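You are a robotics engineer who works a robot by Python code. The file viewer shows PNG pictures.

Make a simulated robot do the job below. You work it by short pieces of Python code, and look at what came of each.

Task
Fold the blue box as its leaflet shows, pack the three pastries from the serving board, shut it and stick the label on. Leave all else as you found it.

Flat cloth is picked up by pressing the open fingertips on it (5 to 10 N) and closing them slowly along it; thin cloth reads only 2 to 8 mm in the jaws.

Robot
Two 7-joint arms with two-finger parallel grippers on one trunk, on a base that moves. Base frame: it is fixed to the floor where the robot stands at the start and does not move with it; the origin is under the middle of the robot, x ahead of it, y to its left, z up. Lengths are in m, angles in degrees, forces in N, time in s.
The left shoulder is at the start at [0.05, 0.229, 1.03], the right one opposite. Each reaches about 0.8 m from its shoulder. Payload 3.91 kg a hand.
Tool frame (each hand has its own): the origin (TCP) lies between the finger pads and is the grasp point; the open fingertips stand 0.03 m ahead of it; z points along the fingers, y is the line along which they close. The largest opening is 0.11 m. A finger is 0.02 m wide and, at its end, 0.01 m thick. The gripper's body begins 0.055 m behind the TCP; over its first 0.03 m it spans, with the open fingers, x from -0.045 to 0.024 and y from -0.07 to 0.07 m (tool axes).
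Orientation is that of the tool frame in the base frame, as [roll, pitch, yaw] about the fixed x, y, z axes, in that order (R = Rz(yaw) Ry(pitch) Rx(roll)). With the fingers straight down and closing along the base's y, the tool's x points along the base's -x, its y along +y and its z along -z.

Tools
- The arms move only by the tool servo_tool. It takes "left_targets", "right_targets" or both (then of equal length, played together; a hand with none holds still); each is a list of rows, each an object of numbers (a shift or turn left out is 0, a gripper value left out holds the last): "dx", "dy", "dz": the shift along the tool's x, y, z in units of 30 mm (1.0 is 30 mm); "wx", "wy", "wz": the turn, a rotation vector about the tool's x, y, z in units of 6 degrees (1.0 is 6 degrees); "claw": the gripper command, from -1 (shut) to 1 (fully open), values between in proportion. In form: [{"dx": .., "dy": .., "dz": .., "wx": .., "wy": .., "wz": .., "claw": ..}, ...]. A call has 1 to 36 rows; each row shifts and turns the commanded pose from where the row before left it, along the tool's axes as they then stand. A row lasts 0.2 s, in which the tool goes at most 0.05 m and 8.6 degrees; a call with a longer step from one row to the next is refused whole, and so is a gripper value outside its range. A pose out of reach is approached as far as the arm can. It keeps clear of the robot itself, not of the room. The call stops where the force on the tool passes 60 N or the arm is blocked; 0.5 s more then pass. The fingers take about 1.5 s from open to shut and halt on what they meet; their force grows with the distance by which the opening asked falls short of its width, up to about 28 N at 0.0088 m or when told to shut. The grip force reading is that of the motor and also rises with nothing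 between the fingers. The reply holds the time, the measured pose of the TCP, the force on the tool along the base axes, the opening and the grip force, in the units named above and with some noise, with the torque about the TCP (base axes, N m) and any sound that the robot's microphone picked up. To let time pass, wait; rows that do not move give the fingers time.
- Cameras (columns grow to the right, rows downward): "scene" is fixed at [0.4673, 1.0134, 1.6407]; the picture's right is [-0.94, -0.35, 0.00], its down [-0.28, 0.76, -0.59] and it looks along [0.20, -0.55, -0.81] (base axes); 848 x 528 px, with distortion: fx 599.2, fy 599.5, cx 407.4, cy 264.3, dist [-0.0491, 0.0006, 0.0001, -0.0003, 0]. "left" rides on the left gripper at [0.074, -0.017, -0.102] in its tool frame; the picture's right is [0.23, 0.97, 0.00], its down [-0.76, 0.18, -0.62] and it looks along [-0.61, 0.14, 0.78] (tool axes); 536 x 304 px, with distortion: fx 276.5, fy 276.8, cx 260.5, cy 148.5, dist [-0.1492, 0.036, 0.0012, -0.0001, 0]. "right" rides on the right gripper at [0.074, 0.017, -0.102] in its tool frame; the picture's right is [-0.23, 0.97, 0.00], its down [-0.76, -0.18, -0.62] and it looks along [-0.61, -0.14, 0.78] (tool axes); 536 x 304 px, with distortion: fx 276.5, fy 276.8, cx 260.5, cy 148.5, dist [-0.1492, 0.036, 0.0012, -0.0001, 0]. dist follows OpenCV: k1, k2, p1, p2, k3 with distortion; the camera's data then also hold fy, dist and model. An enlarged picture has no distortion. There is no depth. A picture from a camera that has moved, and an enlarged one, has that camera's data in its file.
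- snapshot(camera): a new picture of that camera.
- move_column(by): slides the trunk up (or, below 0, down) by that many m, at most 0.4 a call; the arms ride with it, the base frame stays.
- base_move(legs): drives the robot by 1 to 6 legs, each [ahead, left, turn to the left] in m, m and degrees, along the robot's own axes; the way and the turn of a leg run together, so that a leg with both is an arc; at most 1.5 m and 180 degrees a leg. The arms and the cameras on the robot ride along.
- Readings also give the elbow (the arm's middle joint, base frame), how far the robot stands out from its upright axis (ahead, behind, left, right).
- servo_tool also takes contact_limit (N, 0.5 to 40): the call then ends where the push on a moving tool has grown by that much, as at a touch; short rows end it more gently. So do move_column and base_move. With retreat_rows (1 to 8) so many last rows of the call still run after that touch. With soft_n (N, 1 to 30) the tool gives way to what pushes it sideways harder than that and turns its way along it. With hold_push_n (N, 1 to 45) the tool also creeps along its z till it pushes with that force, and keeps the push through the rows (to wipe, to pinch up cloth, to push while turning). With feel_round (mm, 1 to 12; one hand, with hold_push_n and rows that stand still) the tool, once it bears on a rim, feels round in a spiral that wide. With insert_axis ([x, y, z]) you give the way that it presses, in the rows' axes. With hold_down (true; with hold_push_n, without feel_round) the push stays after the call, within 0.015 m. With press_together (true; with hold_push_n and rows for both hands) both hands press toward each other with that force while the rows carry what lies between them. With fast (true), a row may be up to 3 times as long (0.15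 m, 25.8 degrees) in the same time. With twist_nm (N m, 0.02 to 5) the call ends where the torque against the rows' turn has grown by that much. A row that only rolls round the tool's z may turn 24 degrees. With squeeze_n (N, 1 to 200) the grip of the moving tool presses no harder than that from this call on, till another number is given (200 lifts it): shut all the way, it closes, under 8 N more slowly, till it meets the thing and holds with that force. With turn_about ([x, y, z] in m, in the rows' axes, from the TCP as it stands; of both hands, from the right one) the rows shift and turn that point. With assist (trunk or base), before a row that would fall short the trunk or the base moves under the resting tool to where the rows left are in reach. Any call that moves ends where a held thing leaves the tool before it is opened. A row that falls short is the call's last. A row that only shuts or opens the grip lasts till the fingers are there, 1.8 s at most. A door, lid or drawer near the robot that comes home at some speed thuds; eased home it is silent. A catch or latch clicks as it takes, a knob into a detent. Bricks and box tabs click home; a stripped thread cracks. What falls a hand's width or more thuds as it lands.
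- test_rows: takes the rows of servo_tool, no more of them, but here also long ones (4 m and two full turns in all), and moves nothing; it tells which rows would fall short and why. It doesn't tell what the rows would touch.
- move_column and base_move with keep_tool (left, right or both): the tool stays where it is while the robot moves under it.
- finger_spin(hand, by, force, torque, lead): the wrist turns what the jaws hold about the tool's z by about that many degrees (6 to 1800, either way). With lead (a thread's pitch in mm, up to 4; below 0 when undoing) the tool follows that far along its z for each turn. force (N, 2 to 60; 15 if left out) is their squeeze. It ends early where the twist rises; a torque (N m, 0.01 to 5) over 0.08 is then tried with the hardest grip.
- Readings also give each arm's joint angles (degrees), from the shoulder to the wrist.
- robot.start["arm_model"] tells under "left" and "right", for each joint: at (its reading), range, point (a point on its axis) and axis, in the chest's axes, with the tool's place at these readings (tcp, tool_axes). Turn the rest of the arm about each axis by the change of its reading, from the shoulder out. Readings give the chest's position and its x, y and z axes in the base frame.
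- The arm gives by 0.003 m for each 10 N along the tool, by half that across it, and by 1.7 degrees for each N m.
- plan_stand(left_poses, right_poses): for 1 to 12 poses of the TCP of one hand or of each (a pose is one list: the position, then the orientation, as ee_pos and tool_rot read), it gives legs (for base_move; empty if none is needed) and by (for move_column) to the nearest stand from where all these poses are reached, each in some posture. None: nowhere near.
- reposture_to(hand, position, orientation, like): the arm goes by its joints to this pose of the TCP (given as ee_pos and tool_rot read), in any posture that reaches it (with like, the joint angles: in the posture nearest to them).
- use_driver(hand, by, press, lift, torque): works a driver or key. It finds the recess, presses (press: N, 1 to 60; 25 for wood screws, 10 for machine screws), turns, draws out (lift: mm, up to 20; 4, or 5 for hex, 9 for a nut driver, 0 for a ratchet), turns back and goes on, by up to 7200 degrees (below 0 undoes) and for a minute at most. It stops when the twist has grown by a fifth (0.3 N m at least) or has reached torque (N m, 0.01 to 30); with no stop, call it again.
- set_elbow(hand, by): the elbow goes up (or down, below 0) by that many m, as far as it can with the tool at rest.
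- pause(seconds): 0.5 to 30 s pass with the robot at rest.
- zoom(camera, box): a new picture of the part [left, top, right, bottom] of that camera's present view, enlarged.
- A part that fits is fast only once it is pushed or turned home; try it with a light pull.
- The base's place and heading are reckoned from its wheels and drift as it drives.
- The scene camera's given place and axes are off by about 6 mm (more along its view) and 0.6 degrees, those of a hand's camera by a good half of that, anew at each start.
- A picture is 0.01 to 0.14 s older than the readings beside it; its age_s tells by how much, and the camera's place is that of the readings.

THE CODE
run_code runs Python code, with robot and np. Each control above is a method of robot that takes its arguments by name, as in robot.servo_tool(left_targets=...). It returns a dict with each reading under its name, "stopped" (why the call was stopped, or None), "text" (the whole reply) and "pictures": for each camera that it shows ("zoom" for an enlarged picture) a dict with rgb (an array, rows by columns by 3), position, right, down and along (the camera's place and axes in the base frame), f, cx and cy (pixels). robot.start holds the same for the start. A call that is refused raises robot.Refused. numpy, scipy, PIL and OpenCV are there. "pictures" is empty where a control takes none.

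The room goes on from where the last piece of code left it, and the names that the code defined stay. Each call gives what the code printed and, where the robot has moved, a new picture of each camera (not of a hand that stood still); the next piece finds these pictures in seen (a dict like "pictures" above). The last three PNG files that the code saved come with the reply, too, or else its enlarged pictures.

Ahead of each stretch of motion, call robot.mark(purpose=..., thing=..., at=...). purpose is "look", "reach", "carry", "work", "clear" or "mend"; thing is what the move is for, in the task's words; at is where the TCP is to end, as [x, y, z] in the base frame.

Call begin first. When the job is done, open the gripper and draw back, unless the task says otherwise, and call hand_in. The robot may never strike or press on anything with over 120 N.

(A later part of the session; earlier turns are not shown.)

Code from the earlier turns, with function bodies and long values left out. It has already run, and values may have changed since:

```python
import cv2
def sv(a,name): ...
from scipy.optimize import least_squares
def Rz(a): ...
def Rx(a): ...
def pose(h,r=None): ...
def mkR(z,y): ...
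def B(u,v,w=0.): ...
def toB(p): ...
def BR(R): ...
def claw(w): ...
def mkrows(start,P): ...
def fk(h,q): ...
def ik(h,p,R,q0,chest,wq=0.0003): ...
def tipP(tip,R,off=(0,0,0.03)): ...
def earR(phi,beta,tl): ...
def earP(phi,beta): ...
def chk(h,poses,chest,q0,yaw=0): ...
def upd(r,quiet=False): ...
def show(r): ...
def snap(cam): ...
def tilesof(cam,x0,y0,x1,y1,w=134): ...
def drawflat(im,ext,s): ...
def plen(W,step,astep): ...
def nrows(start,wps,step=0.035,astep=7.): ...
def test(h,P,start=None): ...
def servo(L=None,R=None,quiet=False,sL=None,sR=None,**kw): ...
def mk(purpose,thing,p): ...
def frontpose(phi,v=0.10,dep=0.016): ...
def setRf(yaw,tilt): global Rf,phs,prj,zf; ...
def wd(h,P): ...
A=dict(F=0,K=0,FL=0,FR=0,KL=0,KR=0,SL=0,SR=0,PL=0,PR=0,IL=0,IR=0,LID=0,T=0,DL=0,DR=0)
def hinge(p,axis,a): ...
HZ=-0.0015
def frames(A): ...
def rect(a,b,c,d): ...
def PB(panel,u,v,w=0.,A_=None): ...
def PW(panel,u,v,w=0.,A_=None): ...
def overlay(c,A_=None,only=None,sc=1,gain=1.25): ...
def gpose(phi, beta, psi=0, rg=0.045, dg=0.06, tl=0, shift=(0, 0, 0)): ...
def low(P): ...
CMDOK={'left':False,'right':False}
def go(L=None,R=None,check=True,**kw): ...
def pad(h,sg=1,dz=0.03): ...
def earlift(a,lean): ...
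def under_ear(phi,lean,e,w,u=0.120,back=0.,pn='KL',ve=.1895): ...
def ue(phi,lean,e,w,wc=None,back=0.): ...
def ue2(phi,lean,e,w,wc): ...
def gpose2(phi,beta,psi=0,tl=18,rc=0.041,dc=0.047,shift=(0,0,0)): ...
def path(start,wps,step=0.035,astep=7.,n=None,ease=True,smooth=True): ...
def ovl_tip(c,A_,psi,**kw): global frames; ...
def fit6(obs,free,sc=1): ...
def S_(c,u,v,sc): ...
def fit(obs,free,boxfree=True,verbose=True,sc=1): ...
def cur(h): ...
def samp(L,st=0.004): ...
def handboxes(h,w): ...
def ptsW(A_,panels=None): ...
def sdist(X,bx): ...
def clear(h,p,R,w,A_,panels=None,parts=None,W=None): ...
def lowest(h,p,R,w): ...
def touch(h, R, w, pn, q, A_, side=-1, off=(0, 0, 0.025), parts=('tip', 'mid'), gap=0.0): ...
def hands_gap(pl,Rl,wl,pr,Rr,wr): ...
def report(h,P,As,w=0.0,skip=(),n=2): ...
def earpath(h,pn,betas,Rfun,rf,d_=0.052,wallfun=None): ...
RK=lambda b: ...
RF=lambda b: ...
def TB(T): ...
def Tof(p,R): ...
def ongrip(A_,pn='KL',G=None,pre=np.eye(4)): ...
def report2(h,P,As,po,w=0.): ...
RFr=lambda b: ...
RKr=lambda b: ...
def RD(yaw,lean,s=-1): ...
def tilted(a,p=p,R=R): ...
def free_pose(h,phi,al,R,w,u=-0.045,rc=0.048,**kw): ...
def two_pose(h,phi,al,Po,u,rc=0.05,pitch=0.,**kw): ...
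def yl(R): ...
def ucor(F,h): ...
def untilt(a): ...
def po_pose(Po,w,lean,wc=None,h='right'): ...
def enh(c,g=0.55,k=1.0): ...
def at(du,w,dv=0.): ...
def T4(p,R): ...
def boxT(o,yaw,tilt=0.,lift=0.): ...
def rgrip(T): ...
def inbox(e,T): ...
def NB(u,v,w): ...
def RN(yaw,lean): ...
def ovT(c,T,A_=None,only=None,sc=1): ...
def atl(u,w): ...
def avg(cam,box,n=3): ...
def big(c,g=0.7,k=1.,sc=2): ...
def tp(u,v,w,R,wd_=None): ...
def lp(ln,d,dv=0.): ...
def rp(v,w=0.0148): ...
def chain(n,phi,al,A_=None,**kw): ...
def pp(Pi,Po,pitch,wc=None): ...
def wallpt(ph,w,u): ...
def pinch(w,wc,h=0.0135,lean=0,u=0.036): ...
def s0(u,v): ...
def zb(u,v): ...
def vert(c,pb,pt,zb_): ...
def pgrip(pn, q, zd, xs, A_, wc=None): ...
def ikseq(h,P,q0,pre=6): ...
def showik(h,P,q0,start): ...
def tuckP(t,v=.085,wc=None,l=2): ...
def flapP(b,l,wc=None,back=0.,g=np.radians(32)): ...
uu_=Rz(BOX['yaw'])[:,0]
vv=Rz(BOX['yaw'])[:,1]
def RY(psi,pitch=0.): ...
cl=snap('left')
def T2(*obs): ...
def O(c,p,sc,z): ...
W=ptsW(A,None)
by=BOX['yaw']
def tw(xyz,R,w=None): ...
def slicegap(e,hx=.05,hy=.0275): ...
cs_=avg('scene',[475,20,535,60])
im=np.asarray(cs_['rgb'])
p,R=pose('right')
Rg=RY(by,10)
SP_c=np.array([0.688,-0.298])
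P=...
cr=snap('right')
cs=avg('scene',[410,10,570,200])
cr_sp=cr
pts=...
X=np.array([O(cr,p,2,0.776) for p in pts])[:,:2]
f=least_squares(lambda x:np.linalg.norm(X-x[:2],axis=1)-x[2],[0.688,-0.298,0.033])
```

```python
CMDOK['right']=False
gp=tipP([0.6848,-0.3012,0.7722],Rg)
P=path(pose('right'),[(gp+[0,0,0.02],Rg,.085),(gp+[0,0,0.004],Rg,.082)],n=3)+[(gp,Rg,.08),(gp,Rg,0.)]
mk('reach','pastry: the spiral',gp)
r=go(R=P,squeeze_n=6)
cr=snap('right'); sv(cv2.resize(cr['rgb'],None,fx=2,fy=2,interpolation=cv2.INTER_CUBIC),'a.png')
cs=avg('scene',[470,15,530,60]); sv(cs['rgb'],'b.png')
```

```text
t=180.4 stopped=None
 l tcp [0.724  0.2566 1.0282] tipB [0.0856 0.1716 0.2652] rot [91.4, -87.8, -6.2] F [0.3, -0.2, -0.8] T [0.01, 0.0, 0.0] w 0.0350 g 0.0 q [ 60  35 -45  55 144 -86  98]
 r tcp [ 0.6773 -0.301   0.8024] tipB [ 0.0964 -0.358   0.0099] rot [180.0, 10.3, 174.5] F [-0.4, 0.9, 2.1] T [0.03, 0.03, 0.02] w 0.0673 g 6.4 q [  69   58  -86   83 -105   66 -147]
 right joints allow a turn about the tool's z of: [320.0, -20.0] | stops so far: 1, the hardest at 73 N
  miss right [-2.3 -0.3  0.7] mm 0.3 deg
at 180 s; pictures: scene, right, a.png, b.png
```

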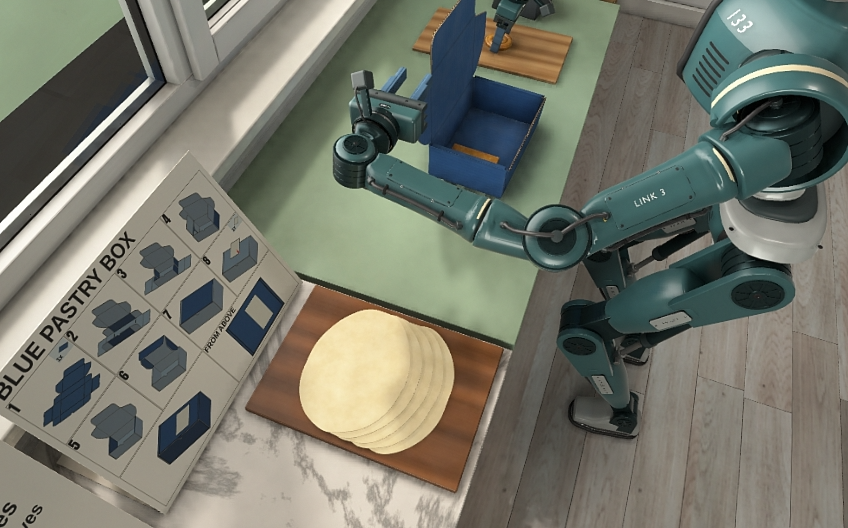

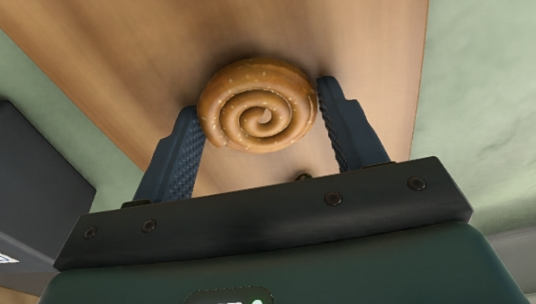

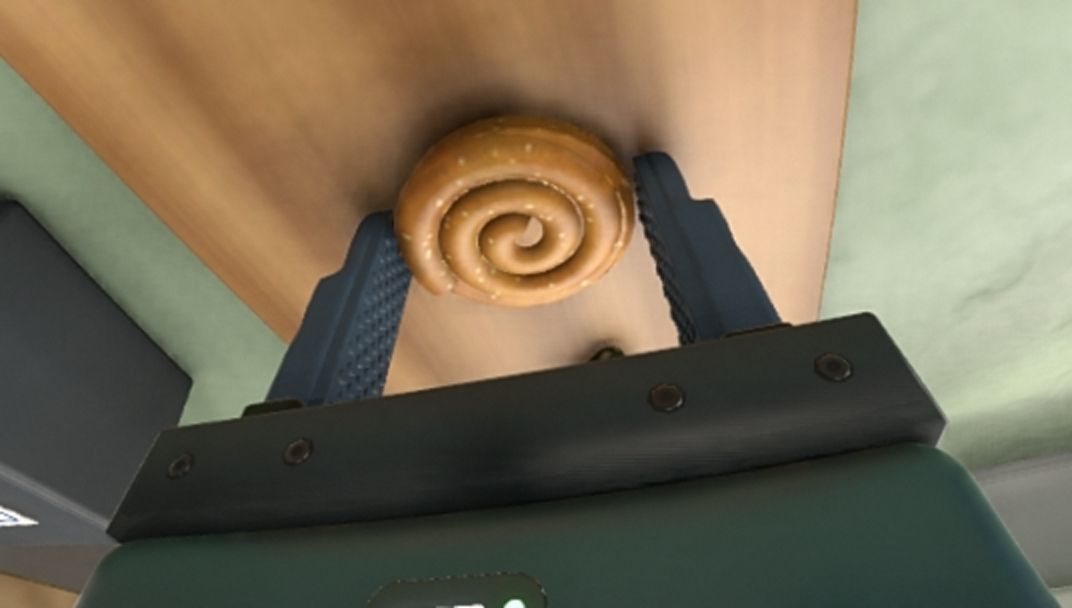

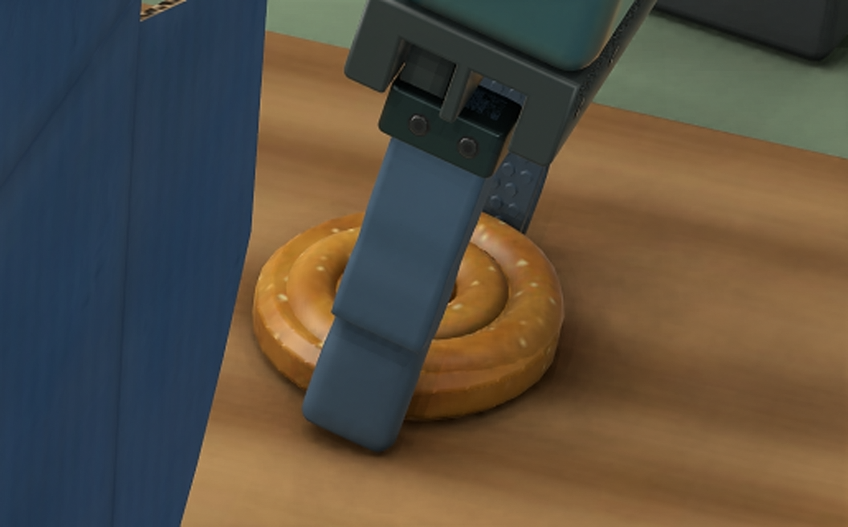

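```python
CMDOK['right']=False; p,R=pose('right'); W=ptsW(A,None)
P=path((p,R),[(p+[-0.004,0,.035],R),tw([0.65,-0.25,0.852],Rg),tw(B(0.018,-0.16,0.104),Rg),tw(B(0.024,-0.075,0.10),Rg),tw(B(0.031,-0.048,0.065),Rg),tw(B(0.033,-0.047,0.016),Rg)],step=.038)
print(len(P),[(round(c[0]*1000),c[1],c[2]) for c in [clear('right',f[0],f[1],.068,A,W=W)[0] for f in P]])
print([slicegap(e,.034,.034) for e in P]); print(clear('right',*tw(B(0.033,-0.047,0.004),Rg,.076),A,W=W)[:5])
mk('carry','pastry: the spiral',tipP(B(0.033,-0.047,0.004),Rg))
r=go(R=P)
cr=snap('right'); sv(overlay(cr,sc=2),'a.png')
```

```text
13 [(119, 'DR', 'rail'), (111, 'DR', 'rail'), (85, 'DR', 'rail'), (57, 'DR', 'rail'), (40, 'DR', 'rail'), (40, 'DR', 'motor'), (31, 'PR', 'tip+'), (26, 'IR', 'tip+'), (32, 'PR', 'tip-'), (20, 'IR', 'tip-'), (19, 'IR', 'tip-'), (16, 'IR', 'mid-'), (11, 'IR', 'fb-')]
[(175, 'DR'), (151, 'DR'), (118, 'DR'), (83, 'DR'), (51, 'DR'), (28, 'DR'), (27, 'DR'), (21, 'IR'), (20, 'IR'), (18, 'IR'), (17, 'K'), (12, 'K'), (10, 'base')]
[(np.float64(0.0025), 'base', 'tip+'), (np.float64(0.0025), 'base', 'tip-'), (np.float64(0.007), 'IR', 'fb-'), (np.float64(0.007), 'PR', 'fb-'), (np.float64(0.0088), 'IR', 'rail')]
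t=183.5 stopped=None
 l tcp [0.7242 0.2565 1.0282] tipB [0.0859 0.1715 0.2652] rot [91.8, -87.9, -6.4] F [-0.7, -0.4, -0.3] T [0.01, 0.04, 0.0] w 0.0350 g 0.0 q [ 60  35 -45  55 144 -86  98]
 r tcp [0.644  0.0146 0.8056] tipB [ 0.0335 -0.047   0.013 ] rot [-179.7, 9.9, 174.4] F [-1.0, 0.8, -0.6] T [-0.01, 0.01, -0.01] w 0.0678 g 5.6 q [  72   23  -91   90 -116   80 -104]
 right joints allow a turn about the tool's z of: [310.0, -70.0] | stops so far: 1, the hardest at 73 N
  miss right [ 0.6  0.1 -2.9] mm 0.4 deg
at 183 s; pictures: scene, right, a.png
```

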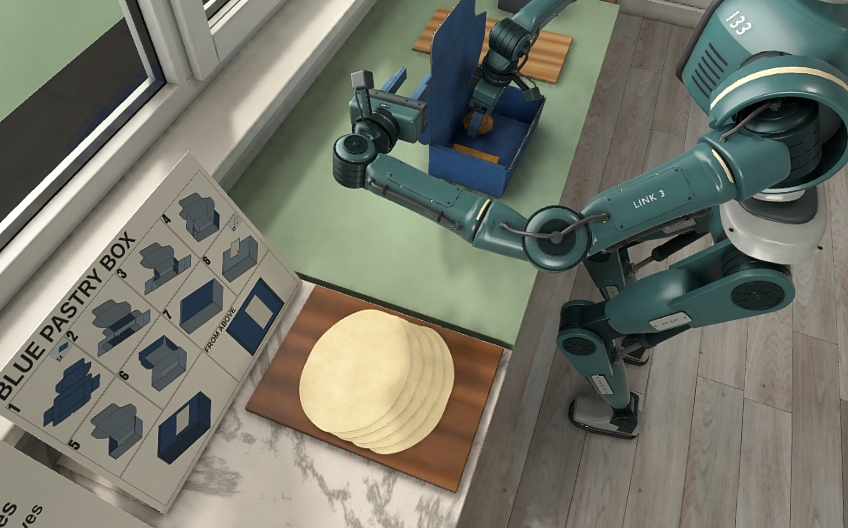

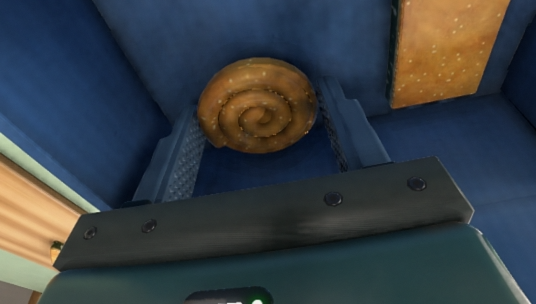

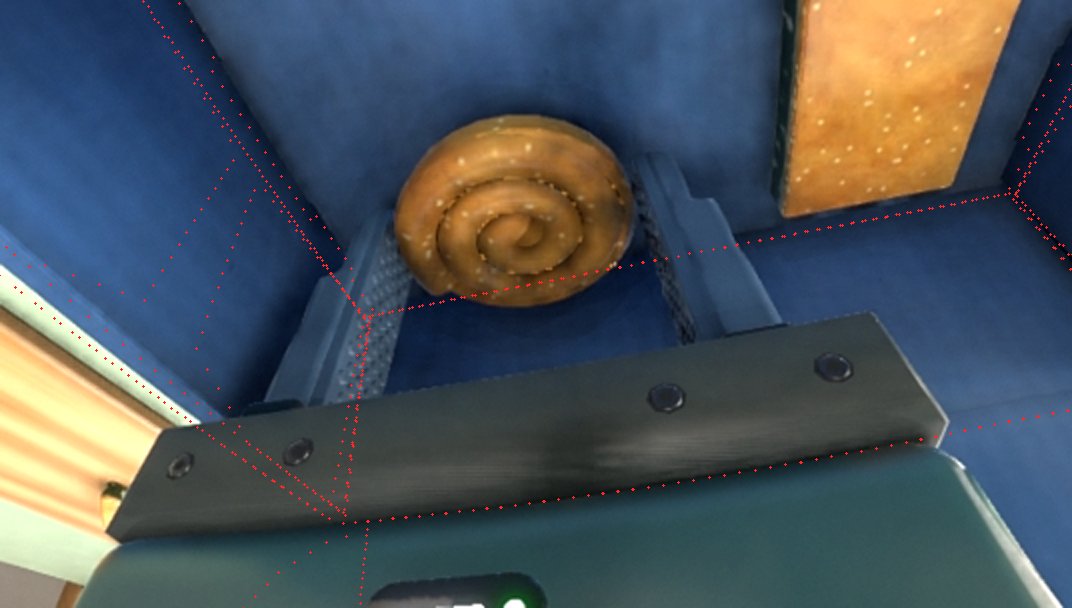

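```python
CMDOK['right']=False; p,R=pose('right')
r=go(R=[(p-[0,0,d],R) for d in (0.004,0.007,0.0095,0.012)],contact_limit=2.5)
p,R=pose('right'); CMDOK['right']=False; tB=toB(p+R[:,2]*.03); assert tB[2]<0.006,tB
Rt=RY(5.5,15); TR_c=np.array([0.7985,-0.313])
P=[(p+[0,0,.0003],R,.075)]
P+=path(P[0][:2],[(p+[0,0,.03]-uu_*0.002,R,.075),(p+[0,0,.075]-uu_*0.008,R,.075),tw(B(0.02,-0.09,0.104),Rg,.075),tw(B(0.018,-0.17,0.104),Rg,.075),tw([0.67,-0.265,0.85],RY(0,12),.075),tw([TR_c[0]-0.008,TR_c[1],0.812],Rt,.075)],step=.042)
print(len(P),[(round(c[0]*1000),c[1],c[2]) for c in [clear('right',*f,A,W=W)[0] for f in P]])
test('right',P+[tw([TR_c[0],TR_c[1],0.772],Rt)])
mk('clear','pastry: the spiral',P[3][0]); r=go(R=P[:1]); 
mk('reach','pastry: the triangle',P[-1][0]); r=go(R=P[1:])
cr=snap('right'); sv(cv2.resize(cr['rgb'],None,fx=2,fy=2,interpolation=cv2.INTER_CUBIC),'a.png')
cs=avg('scene',[410,10,570,200]); sv(overlay(cs,sc=1.5),'b.png')
```

```text
t=184.8 stopped=None
 l tcp [0.7242 0.2565 1.0282] tipB [0.0858 0.1715 0.2652] rot [91.4, -87.8, -6.3] F [-0.3, 0.1, -0.4] T [0.01, 0.01, 0.01] w 0.0350 g 0.1 q [ 60  35 -45  55 144 -86  98]
 r tcp [0.6446 0.0153 0.7952] tipB [ 0.034  -0.0462  0.0026] rot [-179.8, 9.9, 174.4] F [1.1, -0.3, -0.5] T [0.0, -0.03, -0.02] w 0.0678 g 4.7 q [  72   22  -92   89 -117   79 -104]
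 right joints allow a turn about the tool's z of: [310.0, -70.0] | stops so far: 1, the hardest at 73 N
  miss right [0.6 0.7 1.6] mm 0.1 deg
15 [(2, 'base', 'tip+'), (14, 'IR', 'fb-'), (16, 'IR', 'mid-'), (18, 'IR', 'tip-'), (31, 'PR', 'tip-'), (27, 'IR', 'tip+'), (28, 'PR', 'tip+'), (41, 'DR', 'motor'), (42, 'DR', 'rail'), (58, 'DR', 'rail'), (84, 'DR', 'rail'), (106, 'DR', 'rail'), (123, 'DR', 'rail'), (136, 'DR', 'rail'), (141, 'DR', 'rail')]
right 16 right hand would fall short: row 15, 16 (row 15: joint 7 at its end (1 is at the shoulder); short by 0.012 m and 1.0 degrees; another posture of the arm reaches the last pose; with assist the robot looks for a place from which the rows are in reach)
t=185.3 stopped=None
 l tcp [0.7242 0.2565 1.0282] tipB [0.0858 0.1715 0.2652] rot [91.5, -87.8, -6.3] F [-0.5, -0.2, 0.2] T [0.01, 0.01, 0.01] w 0.0350 g 0.0 q [ 60  35 -45  55 144 -86  98]
 r tcp [0.6446 0.0153 0.7952] tipB [ 0.034  -0.0462  0.0026] rot [-179.8, 9.9, 174.4] F [-0.1, 0.3, -0.2] T [0.02, 0.02, 0.02] w 0.0752 g 0.1 q [  72   22  -92   89 -117   79 -104]
 right joints allow a turn about the tool's z of: [310.0, -70.0] | stops so far: 1, the hardest at 73 N
  miss right [ 0.   0.  -0.3] mm 0.0 deg
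Traceback (most recent call last):
  File "code134", line 11, in <module>
    mk('reach','pastry: the triangle',P[-1][0]); r=go(R=P[1:])
                                                   ~~^^^^^^^^^
  File "code31", line 12, in go
    if 'every row' not in t['text']: raise RuntimeError(t['text'])
                                     ^^^^^^^^^^^^^^^^^^^^^^^^^^^^^
RuntimeError: right hand would fall short: row 14 (row 14: joint 7 at its end (1 is at the shoulder); short by 0.013 m and 1.0 degrees; another posture of the arm reaches the last pose; with assist the robot looks for a place from which the rows are in reach)
at 185 s; pictures: scene, right
```

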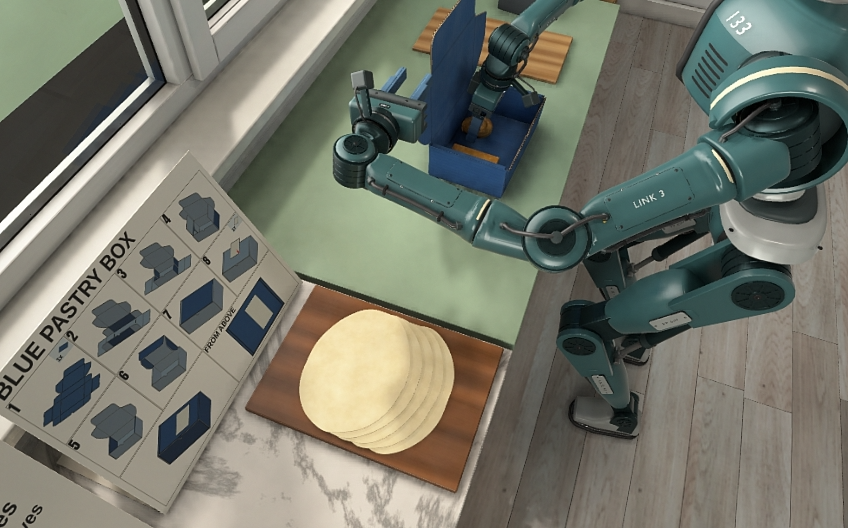

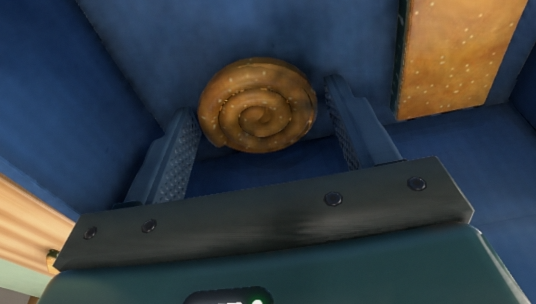

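```python
p,R=pose('right')
def triP(pt):
    Rt=RY(5.5,pt)
    return Rt,path((p,R),[(p+[0,0,.03]-uu_*0.002,R,.075),(p+[0,0,.075]-uu_*0.008,R,.075),tw(B(0.02,-0.09,0.104),Rg,.075),tw(B(0.02,-0.17,0.104),RY(by,13),.075),tw([0.675,-0.265,0.85],RY(0,pt-3),.075),tw([TR_c[0]-0.012,TR_c[1],0.812],Rt,.075)],step=.042)
for pt in(19,22,25):
    Rt,P=triP(pt); test('right',P+[tw([TR_c[0]+.004,TR_c[1],0.772],Rt)])
    print([(round(c[0]*1000),c[1],c[2]) for c in clear('right',*tw(B(-0.018,-0.02,0.004),RY(by,pt),.066),A,W=W)[2:7]])
```

```text
right 15 right hand would fall short: row 15 (row 15: joint 7 at its end (1 is at the shoulder); short by 0.036 m and 0.0 degrees; another posture of the arm reaches the last pose; with assist the robot looks for a place from which the rows are in reach)
[(12, 'F', 'rail'), (22, 'base', 'mid+'), (22, 'base', 'mid-'), (23, 'F', 'fb+'), (23, 'F', 'fb-')]
right 15 right hand would fall short: row 15 (row 15: joint 7 at its end (1 is at the shoulder); short by 0.016 m and 0.0 degrees; another posture of the arm reaches the last pose; with assist the robot looks for a place from which the rows are in reach)
[(7, 'F', 'rail'), (19, 'F', 'fb+'), (19, 'F', 'fb-'), (21, 'base', 'mid+'), (21, 'base', 'mid-')]
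right 15 every row is in reach
[(2, 'F', 'rail'), (15, 'F', 'fb+'), (15, 'F', 'fb-'), (20, 'base', 'mid+'), (20, 'base', 'mid-')]
at 185 s; pictures: scene
```

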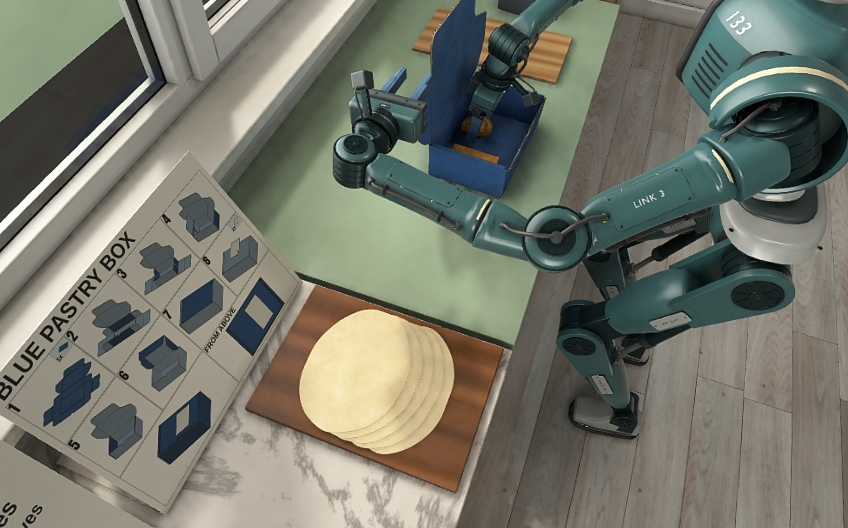

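```python
Rt,P=triP(25.5); CMDOK['right']=False
print([(round(c[0]*1000),c[1],c[2]) for c in [clear('right',*f,A,W=W)[0] for f in P]])
mk('reach','pastry: the triangle',P[-1][0]); r=go(R=P)
cr=snap('right'); sv(cv2.resize(cr['rgb'],None,fx=2,fy=2,interpolation=cv2.INTER_CUBIC),'a.png')
cs=avg('scene',[410,10,570,200]); sv(overlay(cs,sc=1.5),'b.png')
```

```text
[(13, 'IR', 'fb-'), (16, 'IR', 'mid-'), (17, 'IR', 'tip-'), (30, 'PR', 'tip-'), (28, 'IR', 'tip+'), (26, 'PR', 'tip+'), (45, 'DR', 'tip+'), (48, 'DR', 'mid+'), (59, 'DR', 'rail'), (82, 'DR', 'rail'), (104, 'DR', 'rail'), (121, 'DR', 'rail'), (134, 'DR', 'rail'), (139, 'DR', 'rail')]
t=188.6 stopped=None
 l tcp [0.7242 0.2565 1.0281] tipB [0.0859 0.1715 0.2651] rot [92.1, -87.7, -6.8] F [-0.8, 1.1, 0.9] T [-0.02, 0.0, 0.02] w 0.0350 g 0.1 q [ 60  35 -45  55 144 -86  98]
 r tcp [ 0.7747 -0.3156  0.8367] tipB [ 0.2021 -0.3609  0.0466] rot [-179.9, 25.5, -174.2] F [0.5, -0.2, -0.6] T [0.0, 0.02, -0.04] w 0.0752 g 0.1 q [  73   52  -85   67 -102   53 -168]
 right joints allow a turn about the tool's z of: [340.0, 0.0] | stops so far: 1, the hardest at 73 N
  miss right [ 1.1 -1.4 -2.4] mm 0.3 deg
at 189 s; pictures: scene, right, a.png, b.png
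```

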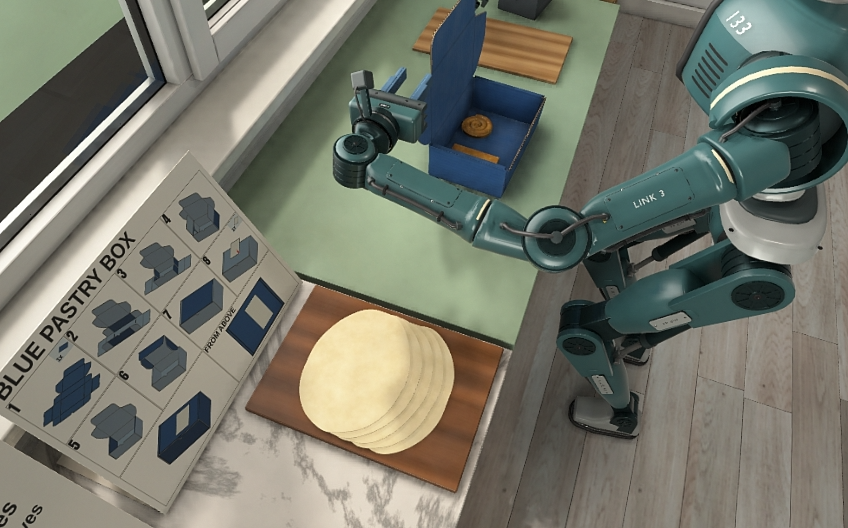

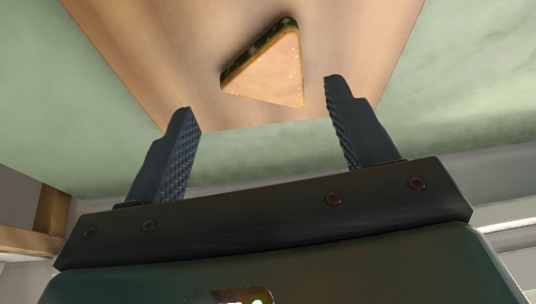

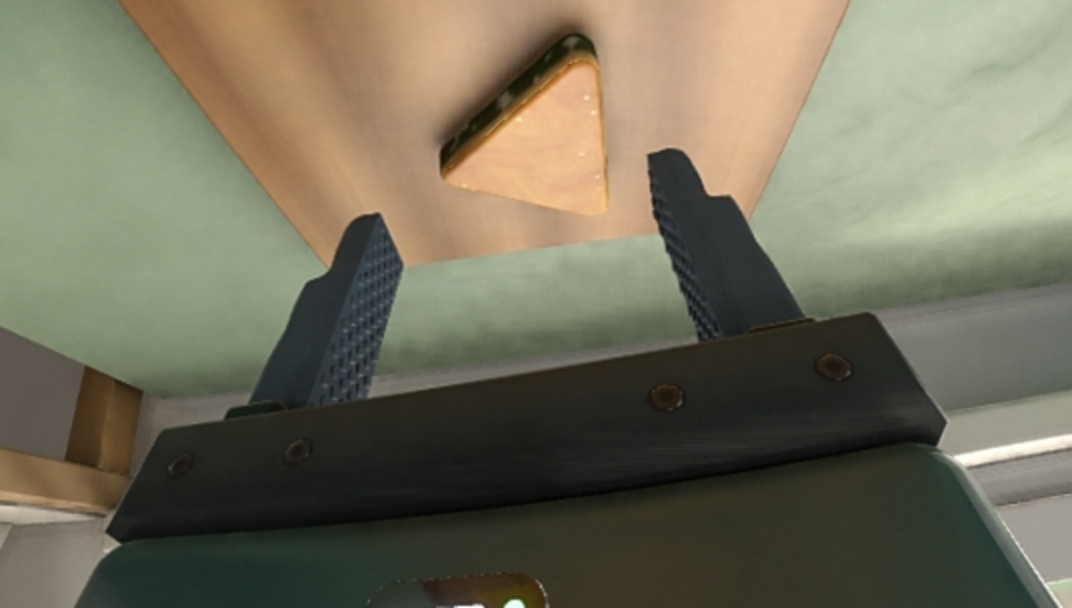

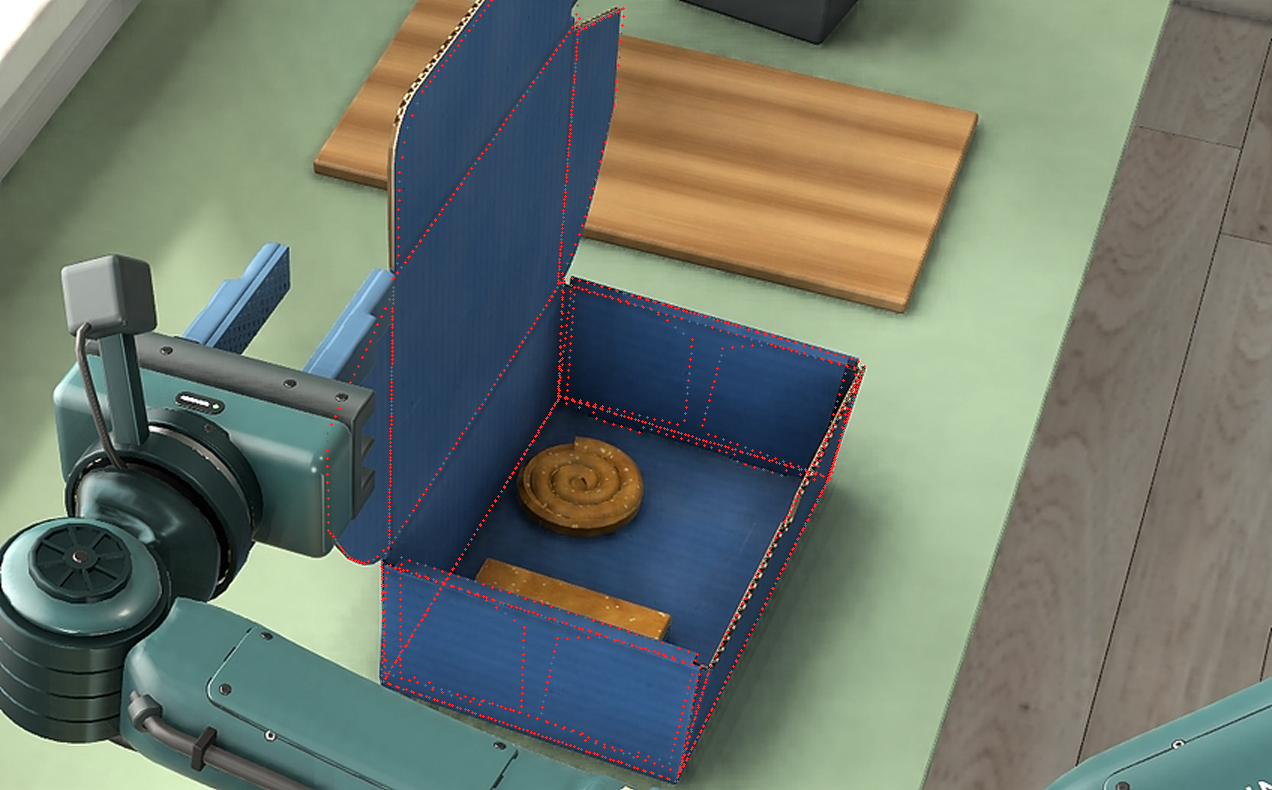

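```python
print('apex',T2((cr,(441,178),2),(cr_sp,(513,355),2)),'A',T2((cr,(590,57),2),(cr_sp,(594,272),2)))
Q=[O(cr,p,2,0.781).round(4) for p in((441,178),(599,70),(608,205),(590,57),(600,215))]; print(Q)
print('bottom',[O(cr,p,2,0.769).round(4) for p in((575,33),(440,153))])
d=(Q[2]-Q[1])[:2]; d/=np.linalg.norm(d); n=np.array([-d[1],d[0]]); h=(Q[1]-Q[0])[:2]@n; cen=Q[0][:2]+n*h/2
print(np.degrees(np.arctan2(d[1],d[0])),h,cen)
```

```text
apex (array([ 0.8042, -0.3409,  0.7781]), [0.0002, 0.0002]) A (array([ 0.7636, -0.2892,  0.776 ]), [0.0006, 0.0006])
[array([ 0.8004, -0.3402,  0.781 ]), array([ 0.765 , -0.2872,  0.781 ]), array([ 0.8311, -0.2836,  0.781 ]), array([ 0.76  , -0.2896,  0.781 ]), array([ 0.8371, -0.2866,  0.781 ])]
bottom [array([ 0.761 , -0.2918,  0.769 ]), array([ 0.8016, -0.3405,  0.769 ])]
3.117416441378206 0.05484670467118271 [ 0.7989 -0.3128]
at 189 s; pictures: none, as the robot has not moved
```

```python
CMDOK['right']=False; Rt=RY(3.8,25.5)
gp=tipP([0.8012,-0.3128,0.7738],Rt)
P=path(pose('right'),[(gp+[-0.003,0,0.018],Rt,.073),(gp+[0,0,0.004],Rt,.07)],n=3)+[(gp,Rt,.068),(gp,Rt,0.)]
mk('reach','pastry: the triangle',gp)
r=go(R=P,squeeze_n=6)
cr=snap('right'); sv(cv2.resize(cr['rgb'],None,fx=2,fy=2,interpolation=cv2.INTER_CUBIC),'a.png')
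```

```text
t=191.2 stopped=None
 l tcp [0.7242 0.2565 1.0282] tipB [0.0859 0.1715 0.2652] rot [91.6, -87.7, -6.2] F [0.1, 0.1, 0.1] T [0.03, -0.01, 0.02] w 0.0350 g 0.0 q [ 60  35 -45  55 144 -86  98]
 r tcp [ 0.7887 -0.3121  0.8038] tipB [ 0.2158 -0.3565  0.0137] rot [180.0, 25.5, -176.3] F [-1.3, -0.4, -0.4] T [-0.01, -0.02, 0.03] w 0.0553 g 7.8 q [  70   47  -85   59 -102   50 -169]
 right joints allow a turn about the tool's z of: [350.0, 0.0] | stops so far: 1, the hardest at 73 N
  miss right [0.4 1.6 2.9] mm 0.1 deg
at 191 s; pictures: scene, right, a.png
```

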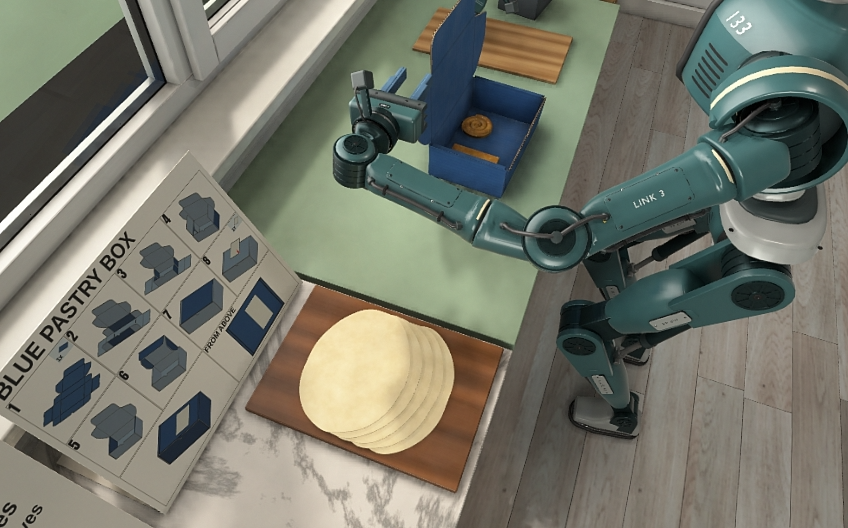

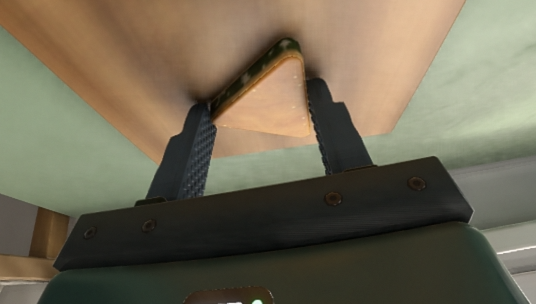

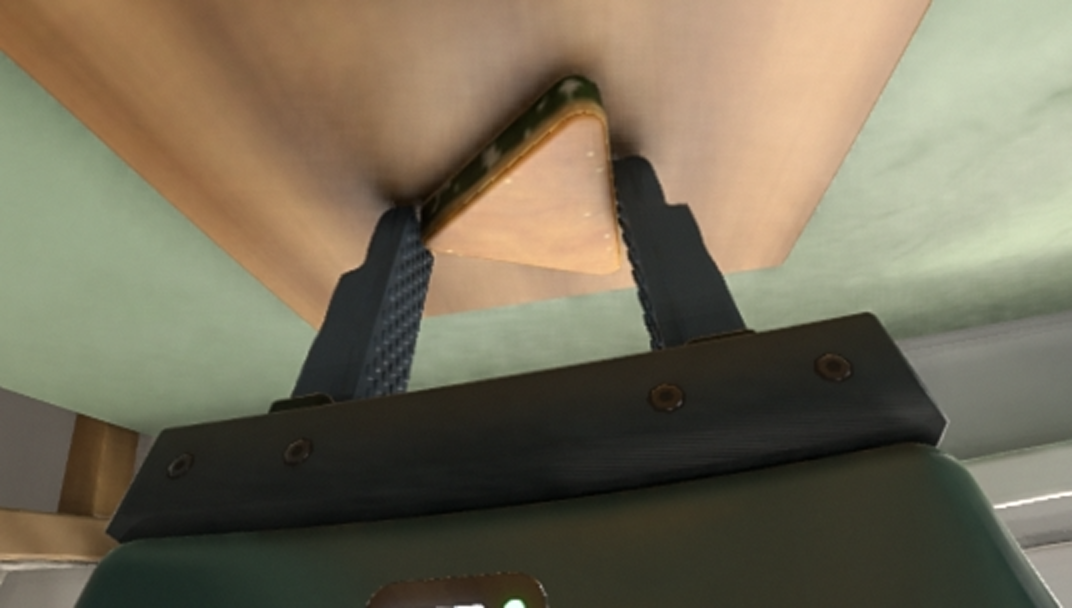

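```python
CMDOK['right']=False; p,R=pose('right')
P=[(p-[0,0,.001],R,.06),(p-[0,0,.0036],R,.06),(p-[0,0,.0036],R,0.)]
mk('mend','pastry: the triangle',P[-1][0]); r=go(R=P,squeeze_n=6)
cr=snap('right'); sv(cv2.resize(cr['rgb'],None,fx=2,fy=2,interpolation=cv2.INTER_CUBIC),'a.png')
```

```text
t=192.6 stopped=None
 l tcp [0.7238 0.2567 1.0283] tipB [0.0855 0.1717 0.2653] rot [91.2, -87.8, -5.9] F [-0.2, 0.6, -0.2] T [-0.03, 0.01, -0.01] w 0.0350 g 0.1 q [ 60  35 -45  55 144 -86  98]
 r tcp [ 0.7889 -0.3129  0.8006] tipB [ 0.2163 -0.3573  0.0106] rot [180.0, 26.0, -176.3] F [-0.7, -0.4, 4.7] T [-0.03, -0.02, 0.01] w 0.0555 g 7.2 q [  70   47  -85   59 -102   49 -169]
 right joints allow a turn about the tool's z of: [350.0, 0.0] | stops so far: 1, the hardest at 73 N
  miss right [ 0.2 -0.8  0.4] mm 0.5 deg
at 193 s; pictures: scene, a.png
```

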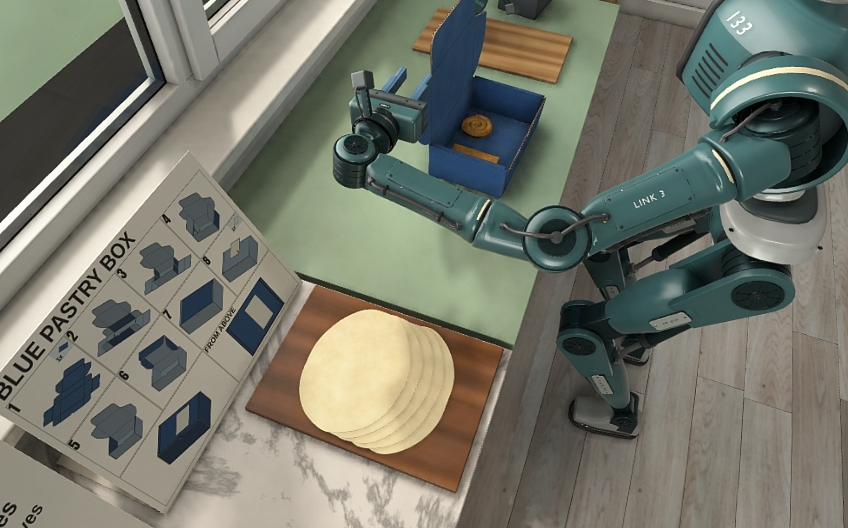

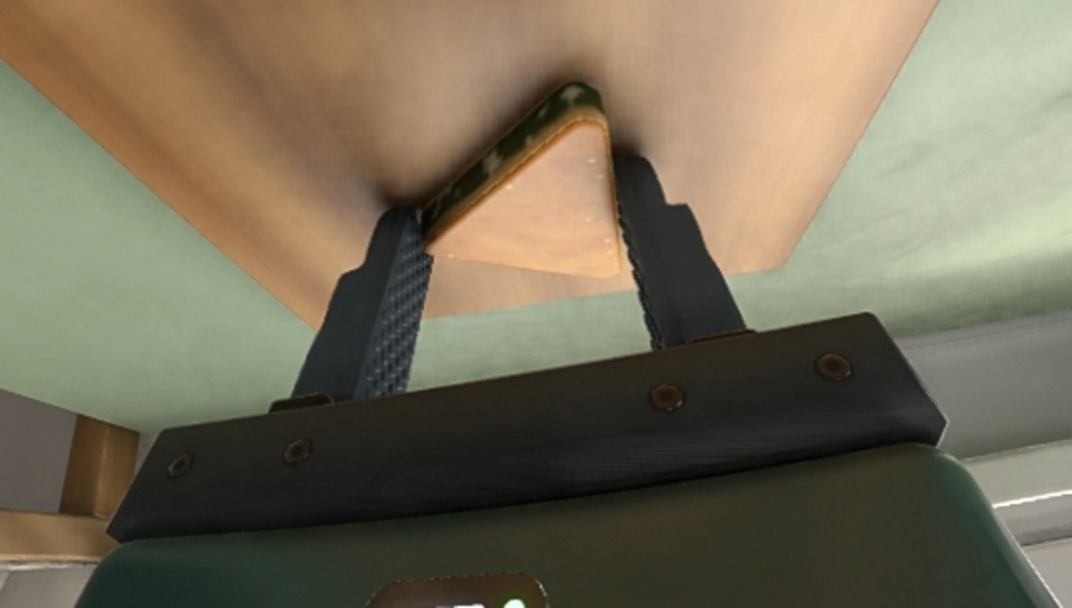

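```python
CMDOK['right']=False; p,R=pose('right'); p=p-[0,0,.002]; Rp_=RY(by,21)
P=path((p,R),[(p+[-0.008,0,.035],R),tw([0.69,-0.275,0.85],RY(-1,25)),tw(B(0.008,-0.17,0.108),RY(by,24)),tw(B(-0.004,-0.06,0.104),RY(by,22)),tw(B(-0.014,-0.021,0.065),Rp_),tw(B(-0.018,-0.019,0.018),Rp_)],step=.036)
print(len(P),[(round(c[0]*1000),c[1],c[2]) for c in [clear('right',f[0],f[1],.056,A,W=W)[0] for f in P]])
def trigap(e):
    t=e[0]+e[1][:,2]*.03; return min((round(sdist((X-t)@Rz(by),np.array([[-.042,.042],[-.028,.028],[-.008,.01]]))*1000-1.5),k) for k,X in W.items())
print([trigap(e) for e in P])
mk('carry','pastry: the triangle',tipP(B(-0.018,-0.019,0.005),Rp_))
t=robot.test_rows(right_targets=mkrows((p,R),P)); assert 'every row' in t['text'],t['text']
r=servo(R=P,sR=(p,R))
cr=snap('right'); sv(overlay(cr,sc=2),'a.png')
cs=avg('scene',[440,70,560,190]); sv(big(cs,.8,1.1,1.4),'b.png')
```

```text
17 [(137, 'DR', 'rail'), (132, 'DR', 'rail'), (121, 'DR', 'rail'), (108, 'DR', 'rail'), (91, 'DR', 'rail'), (74, 'DR', 'rail'), (63, 'DR', 'rail'), (58, 'DR', 'mid+'), (57, 'DR', 'tip+'), (35, 'PR', 'tip+'), (27, 'IR', 'tip+'), (32, 'PR', 'tip-'), (25, 'IR', 'tip-'), (35, 'IR', 'tip-'), (49, 'IR', 'mid-'), (30, 'F', 'rail'), (15, 'base', 'tip+')]
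[(202, 'DR'), (181, 'DR'), (161, 'DR'), (145, 'DR'), (129, 'DR'), (105, 'DR'), (77, 'DR'), (50, 'DR'), (30, 'DR'), (30, 'DR'), (23, 'IR'), (22, 'IR'), (22, 'IR'), (34, 'F'), (24, 'F'), (18, 'F'), (10, 'base')]
t=196.4 stopped=None
 l tcp [0.7242 0.2565 1.0282] tipB [0.0859 0.1715 0.2652] rot [91.8, -87.8, -6.5] F [0.2, -0.8, 0.1] T [0.01, -0.01, 0.0] w 0.0350 g 0.0 q [ 60  35 -45  55 144 -86  98]
 r tcp [0.59   0.0487 0.811 ] tipB [-0.018  -0.0178  0.0199] rot [179.6, 20.7, 174.5] F [-0.4, -0.3, 0.0] T [-0.02, 0.0, -0.03] w 0.0553 g 6.5 q [  70   21  -94  105 -132   85  -86]
 right joints allow a turn about the tool's z of: [290.0, -110.0] | stops so far: 1, the hardest at 73 N
  miss right [0.2 1.  2. ] mm 0.5 deg
at 196 s; pictures: scene, right, a.png, b.png
```

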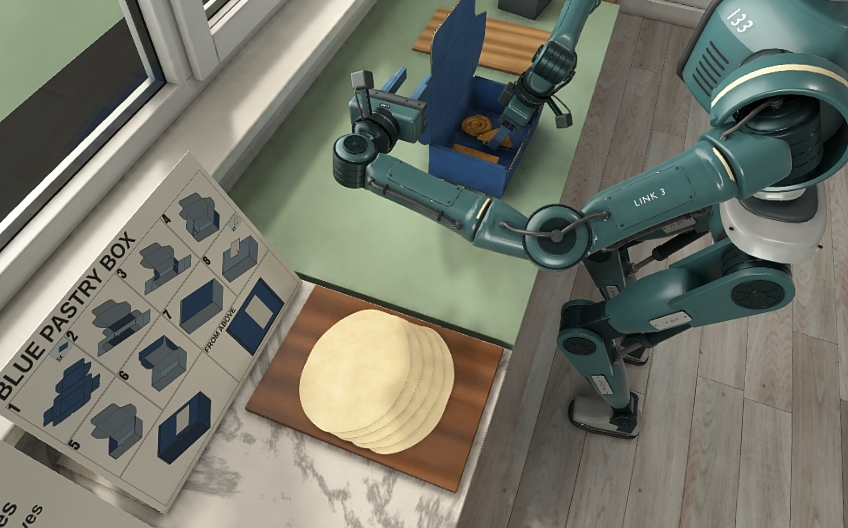

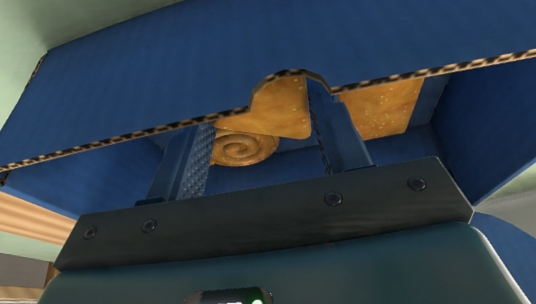

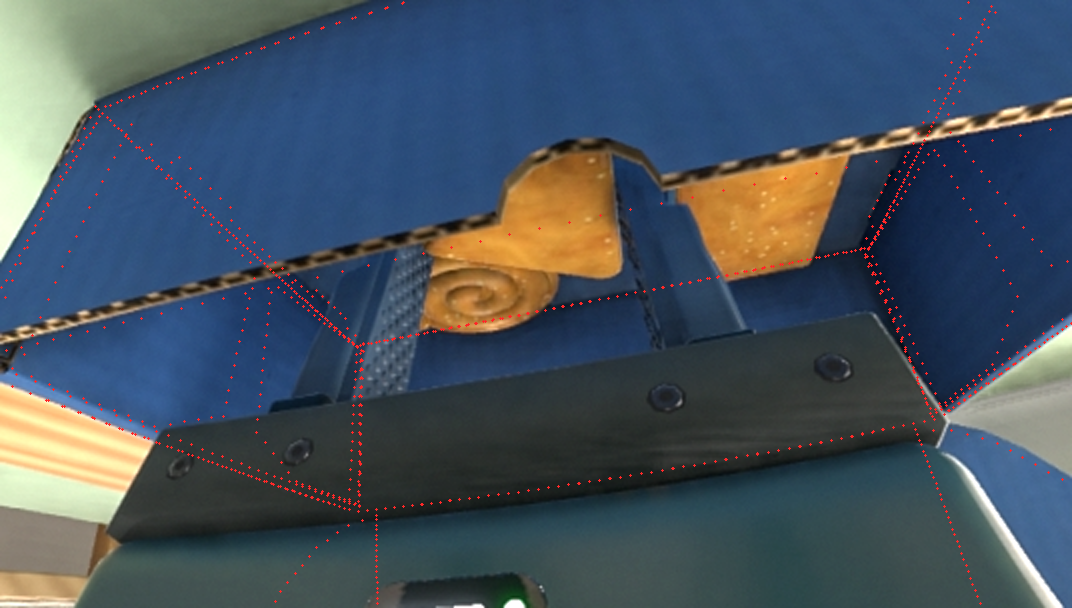

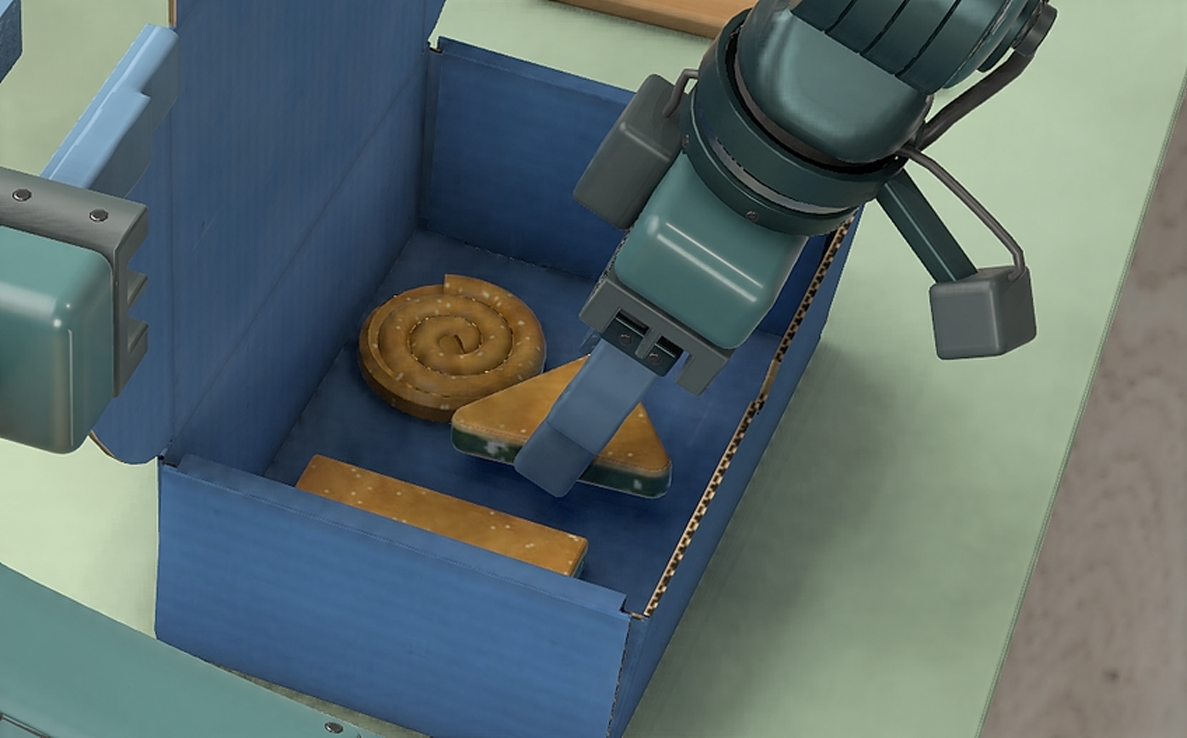

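```python
CMDOK['right']=False; p,R=pose('right')
r=go(R=[(p-[0,0,d],R) for d in (0.006,0.010,0.013,0.0155,0.018)],contact_limit=2.5)
cs=avg('scene',[440,70,560,190]); sv(big(cs,.8,1.1,1.4),'b.png')
Rrod=RD(0,40)
def rodP(b,l,R=None,gap=0.,s=.098,d=.048):
    A_=dict(A,T=80,DR=b,LID=l); R=Rrod if R is None else R
    return (touch('right',R,0.,'DR',(.1545+s,-(.1095+d),HZ),A_,off=(0,0,0.024),gap=gap),R,0.),A_
RP=[rodP(0,2,gap=.012)]+[rodP(b,2) for b in(0,20,40,60,80,97)]+[rodP(97,l) for l in(15,27,39)]
for e,a in RP: print((a['DR'],a['LID']),toB(e[0]+e[1][:,2]*.03).round(3),[(round(c[0]*1000),c[1],c[2]) for c in clear('right',*e,a)[:5]])
p,R=pose('right'); CMDOK['right']=False
P=[(p+[0,0,.0003],R,.063)]
P+=path(P[0][:2],[(p+[0,0,.035],R,.063),(p+[0,0,.085]-vv*0.01,RY(by,17),.063),tw(B(0.0,-0.12,0.125),RY(by,8)@Rx(12),0.),tw(B(0.05,-0.2,0.155),RD(0,30),0.),tw(B(0.1,-0.2,0.175),Rrod,0.),RP[0][0]],step=.04)
print(len(P),[(round(c[0]*1000),c[1],c[2]) for c in [clear('right',*f,A,W=W)[0] for f in P]])
test('right',P+[e for e,a in RP[1:]])
```

```text
t=198.2 stopped=stopped in row 5 (right hand): the force on the tool changed by as much as was asked; the commanded pose now lies on the row's line, as far along as the tool got
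 l tcp [0.7242 0.2565 1.0282] tipB [0.0858 0.1715 0.2652] rot [91.4, -87.9, -6.2] F [1.0, 0.3, 0.0] T [0.0, 0.03, 0.01] w 0.0350 g 0.0 q [ 60  35 -45  55 144 -86  98]
 r tcp [0.5882 0.0487 0.7977] tipB [-0.0198 -0.018   0.0066] rot [179.7, 20.7, 174.5] F [0.1, -0.7, -0.9] T [-0.01, -0.01, 0.04] w 0.0553 g 7.1 q [  68   21  -95  104 -134   83  -86]
 right joints allow a turn about the tool's z of: [290.0, -110.0] | stops so far: 1, the hardest at 73 N | stopped in row 5 (right hand): the force on the tool changed by as much as was asked; the commanded pose now lies on the row's line, as far along as the tool got
  miss right [-1.8  0.   4.7] mm 0.1 deg
(0, 2) [ 0.109 -0.154  0.168] [(12, 'DR', 'mid+'), (12, 'DR', 'mid-'), (13, 'DR', 'tip+'), (13, 'DR', 'tip-'), (30, 'DR', 'fb-')]
(0, 2) [ 0.097 -0.154  0.169] [(0, 'DR', 'mid+'), (0, 'DR', 'mid-'), (1, 'DR', 'tip+'), (1, 'DR', 'tip-'), (29, 'DR', 'fb+')]
(20, 2) [ 0.082 -0.156  0.169] [(0, 'DR', 'tip+'), (2, 'DR', 'tip-'), (2, 'DR', 'mid+'), (6, 'DR', 'mid-'), (33, 'DR', 'fb+')]
(40, 2) [ 0.066 -0.152  0.17 ] [(0, 'DR', 'tip+'), (4, 'DR', 'tip-'), (5, 'DR', 'mid+'), (12, 'DR', 'mid-'), (35, 'LID', 'tip+')]
(60, 2) [ 0.051 -0.143  0.17 ] [(0, 'DR', 'tip+'), (6, 'DR', 'tip-'), (8, 'DR', 'mid+'), (18, 'DR', 'mid-'), (34, 'LID', 'tip+')]
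(80, 2) [ 0.04  -0.128  0.171] [(0, 'DR', 'tip+'), (7, 'DR', 'tip-'), (10, 'DR', 'mid+'), (21, 'DR', 'mid-'), (35, 'LID', 'tip+')]
(97, 2) [ 0.036 -0.112  0.171] [(0, 'DR', 'tip+'), (6, 'DR', 'tip-'), (10, 'DR', 'mid+'), (20, 'DR', 'mid-'), (30, 'T', 'mid+')]
(97, 15) [ 0.014 -0.114  0.158] [(0, 'DR', 'tip+'), (8, 'DR', 'tip-'), (10, 'DR', 'mid+'), (21, 'DR', 'mid-'), (32, 'T', 'mid+')]
(97, 27) [-0.002 -0.113  0.142] [(0, 'DR', 'tip+'), (7, 'DR', 'tip-'), (9, 'DR', 'mid+'), (20, 'DR', 'mid-'), (30, 'LID', 'mid+')]
(97, 39) [-0.015 -0.114  0.123] [(0, 'DR', 'tip+'), (8, 'DR', 'tip-'), (9, 'DR', 'mid+'), (21, 'DR', 'mid-'), (26, 'LID', 'mid+')]
16 [(4, 'base', 'tip-'), (24, 'F', 'rail'), (43, 'F', 'mid-'), (54, 'F', 'tip+'), (46, 'IR', 'tip-'), (44, 'IR', 'tip+'), (45, 'T', 'motor'), (43, 'T', 'motor'), (50, 'LID', 'rail'), (48, 'DR', 'tip+'), (40, 'DR', 'tip+'), (32, 'DR', 'tip+'), (19, 'DR', 'tip+'), (14, 'DR', 'tip+'), (12, 'DR', 'mid+'), (12, 'DR', 'mid+')]
right 25 every row is in reach
at 198 s; pictures: scene, right, b.png
```

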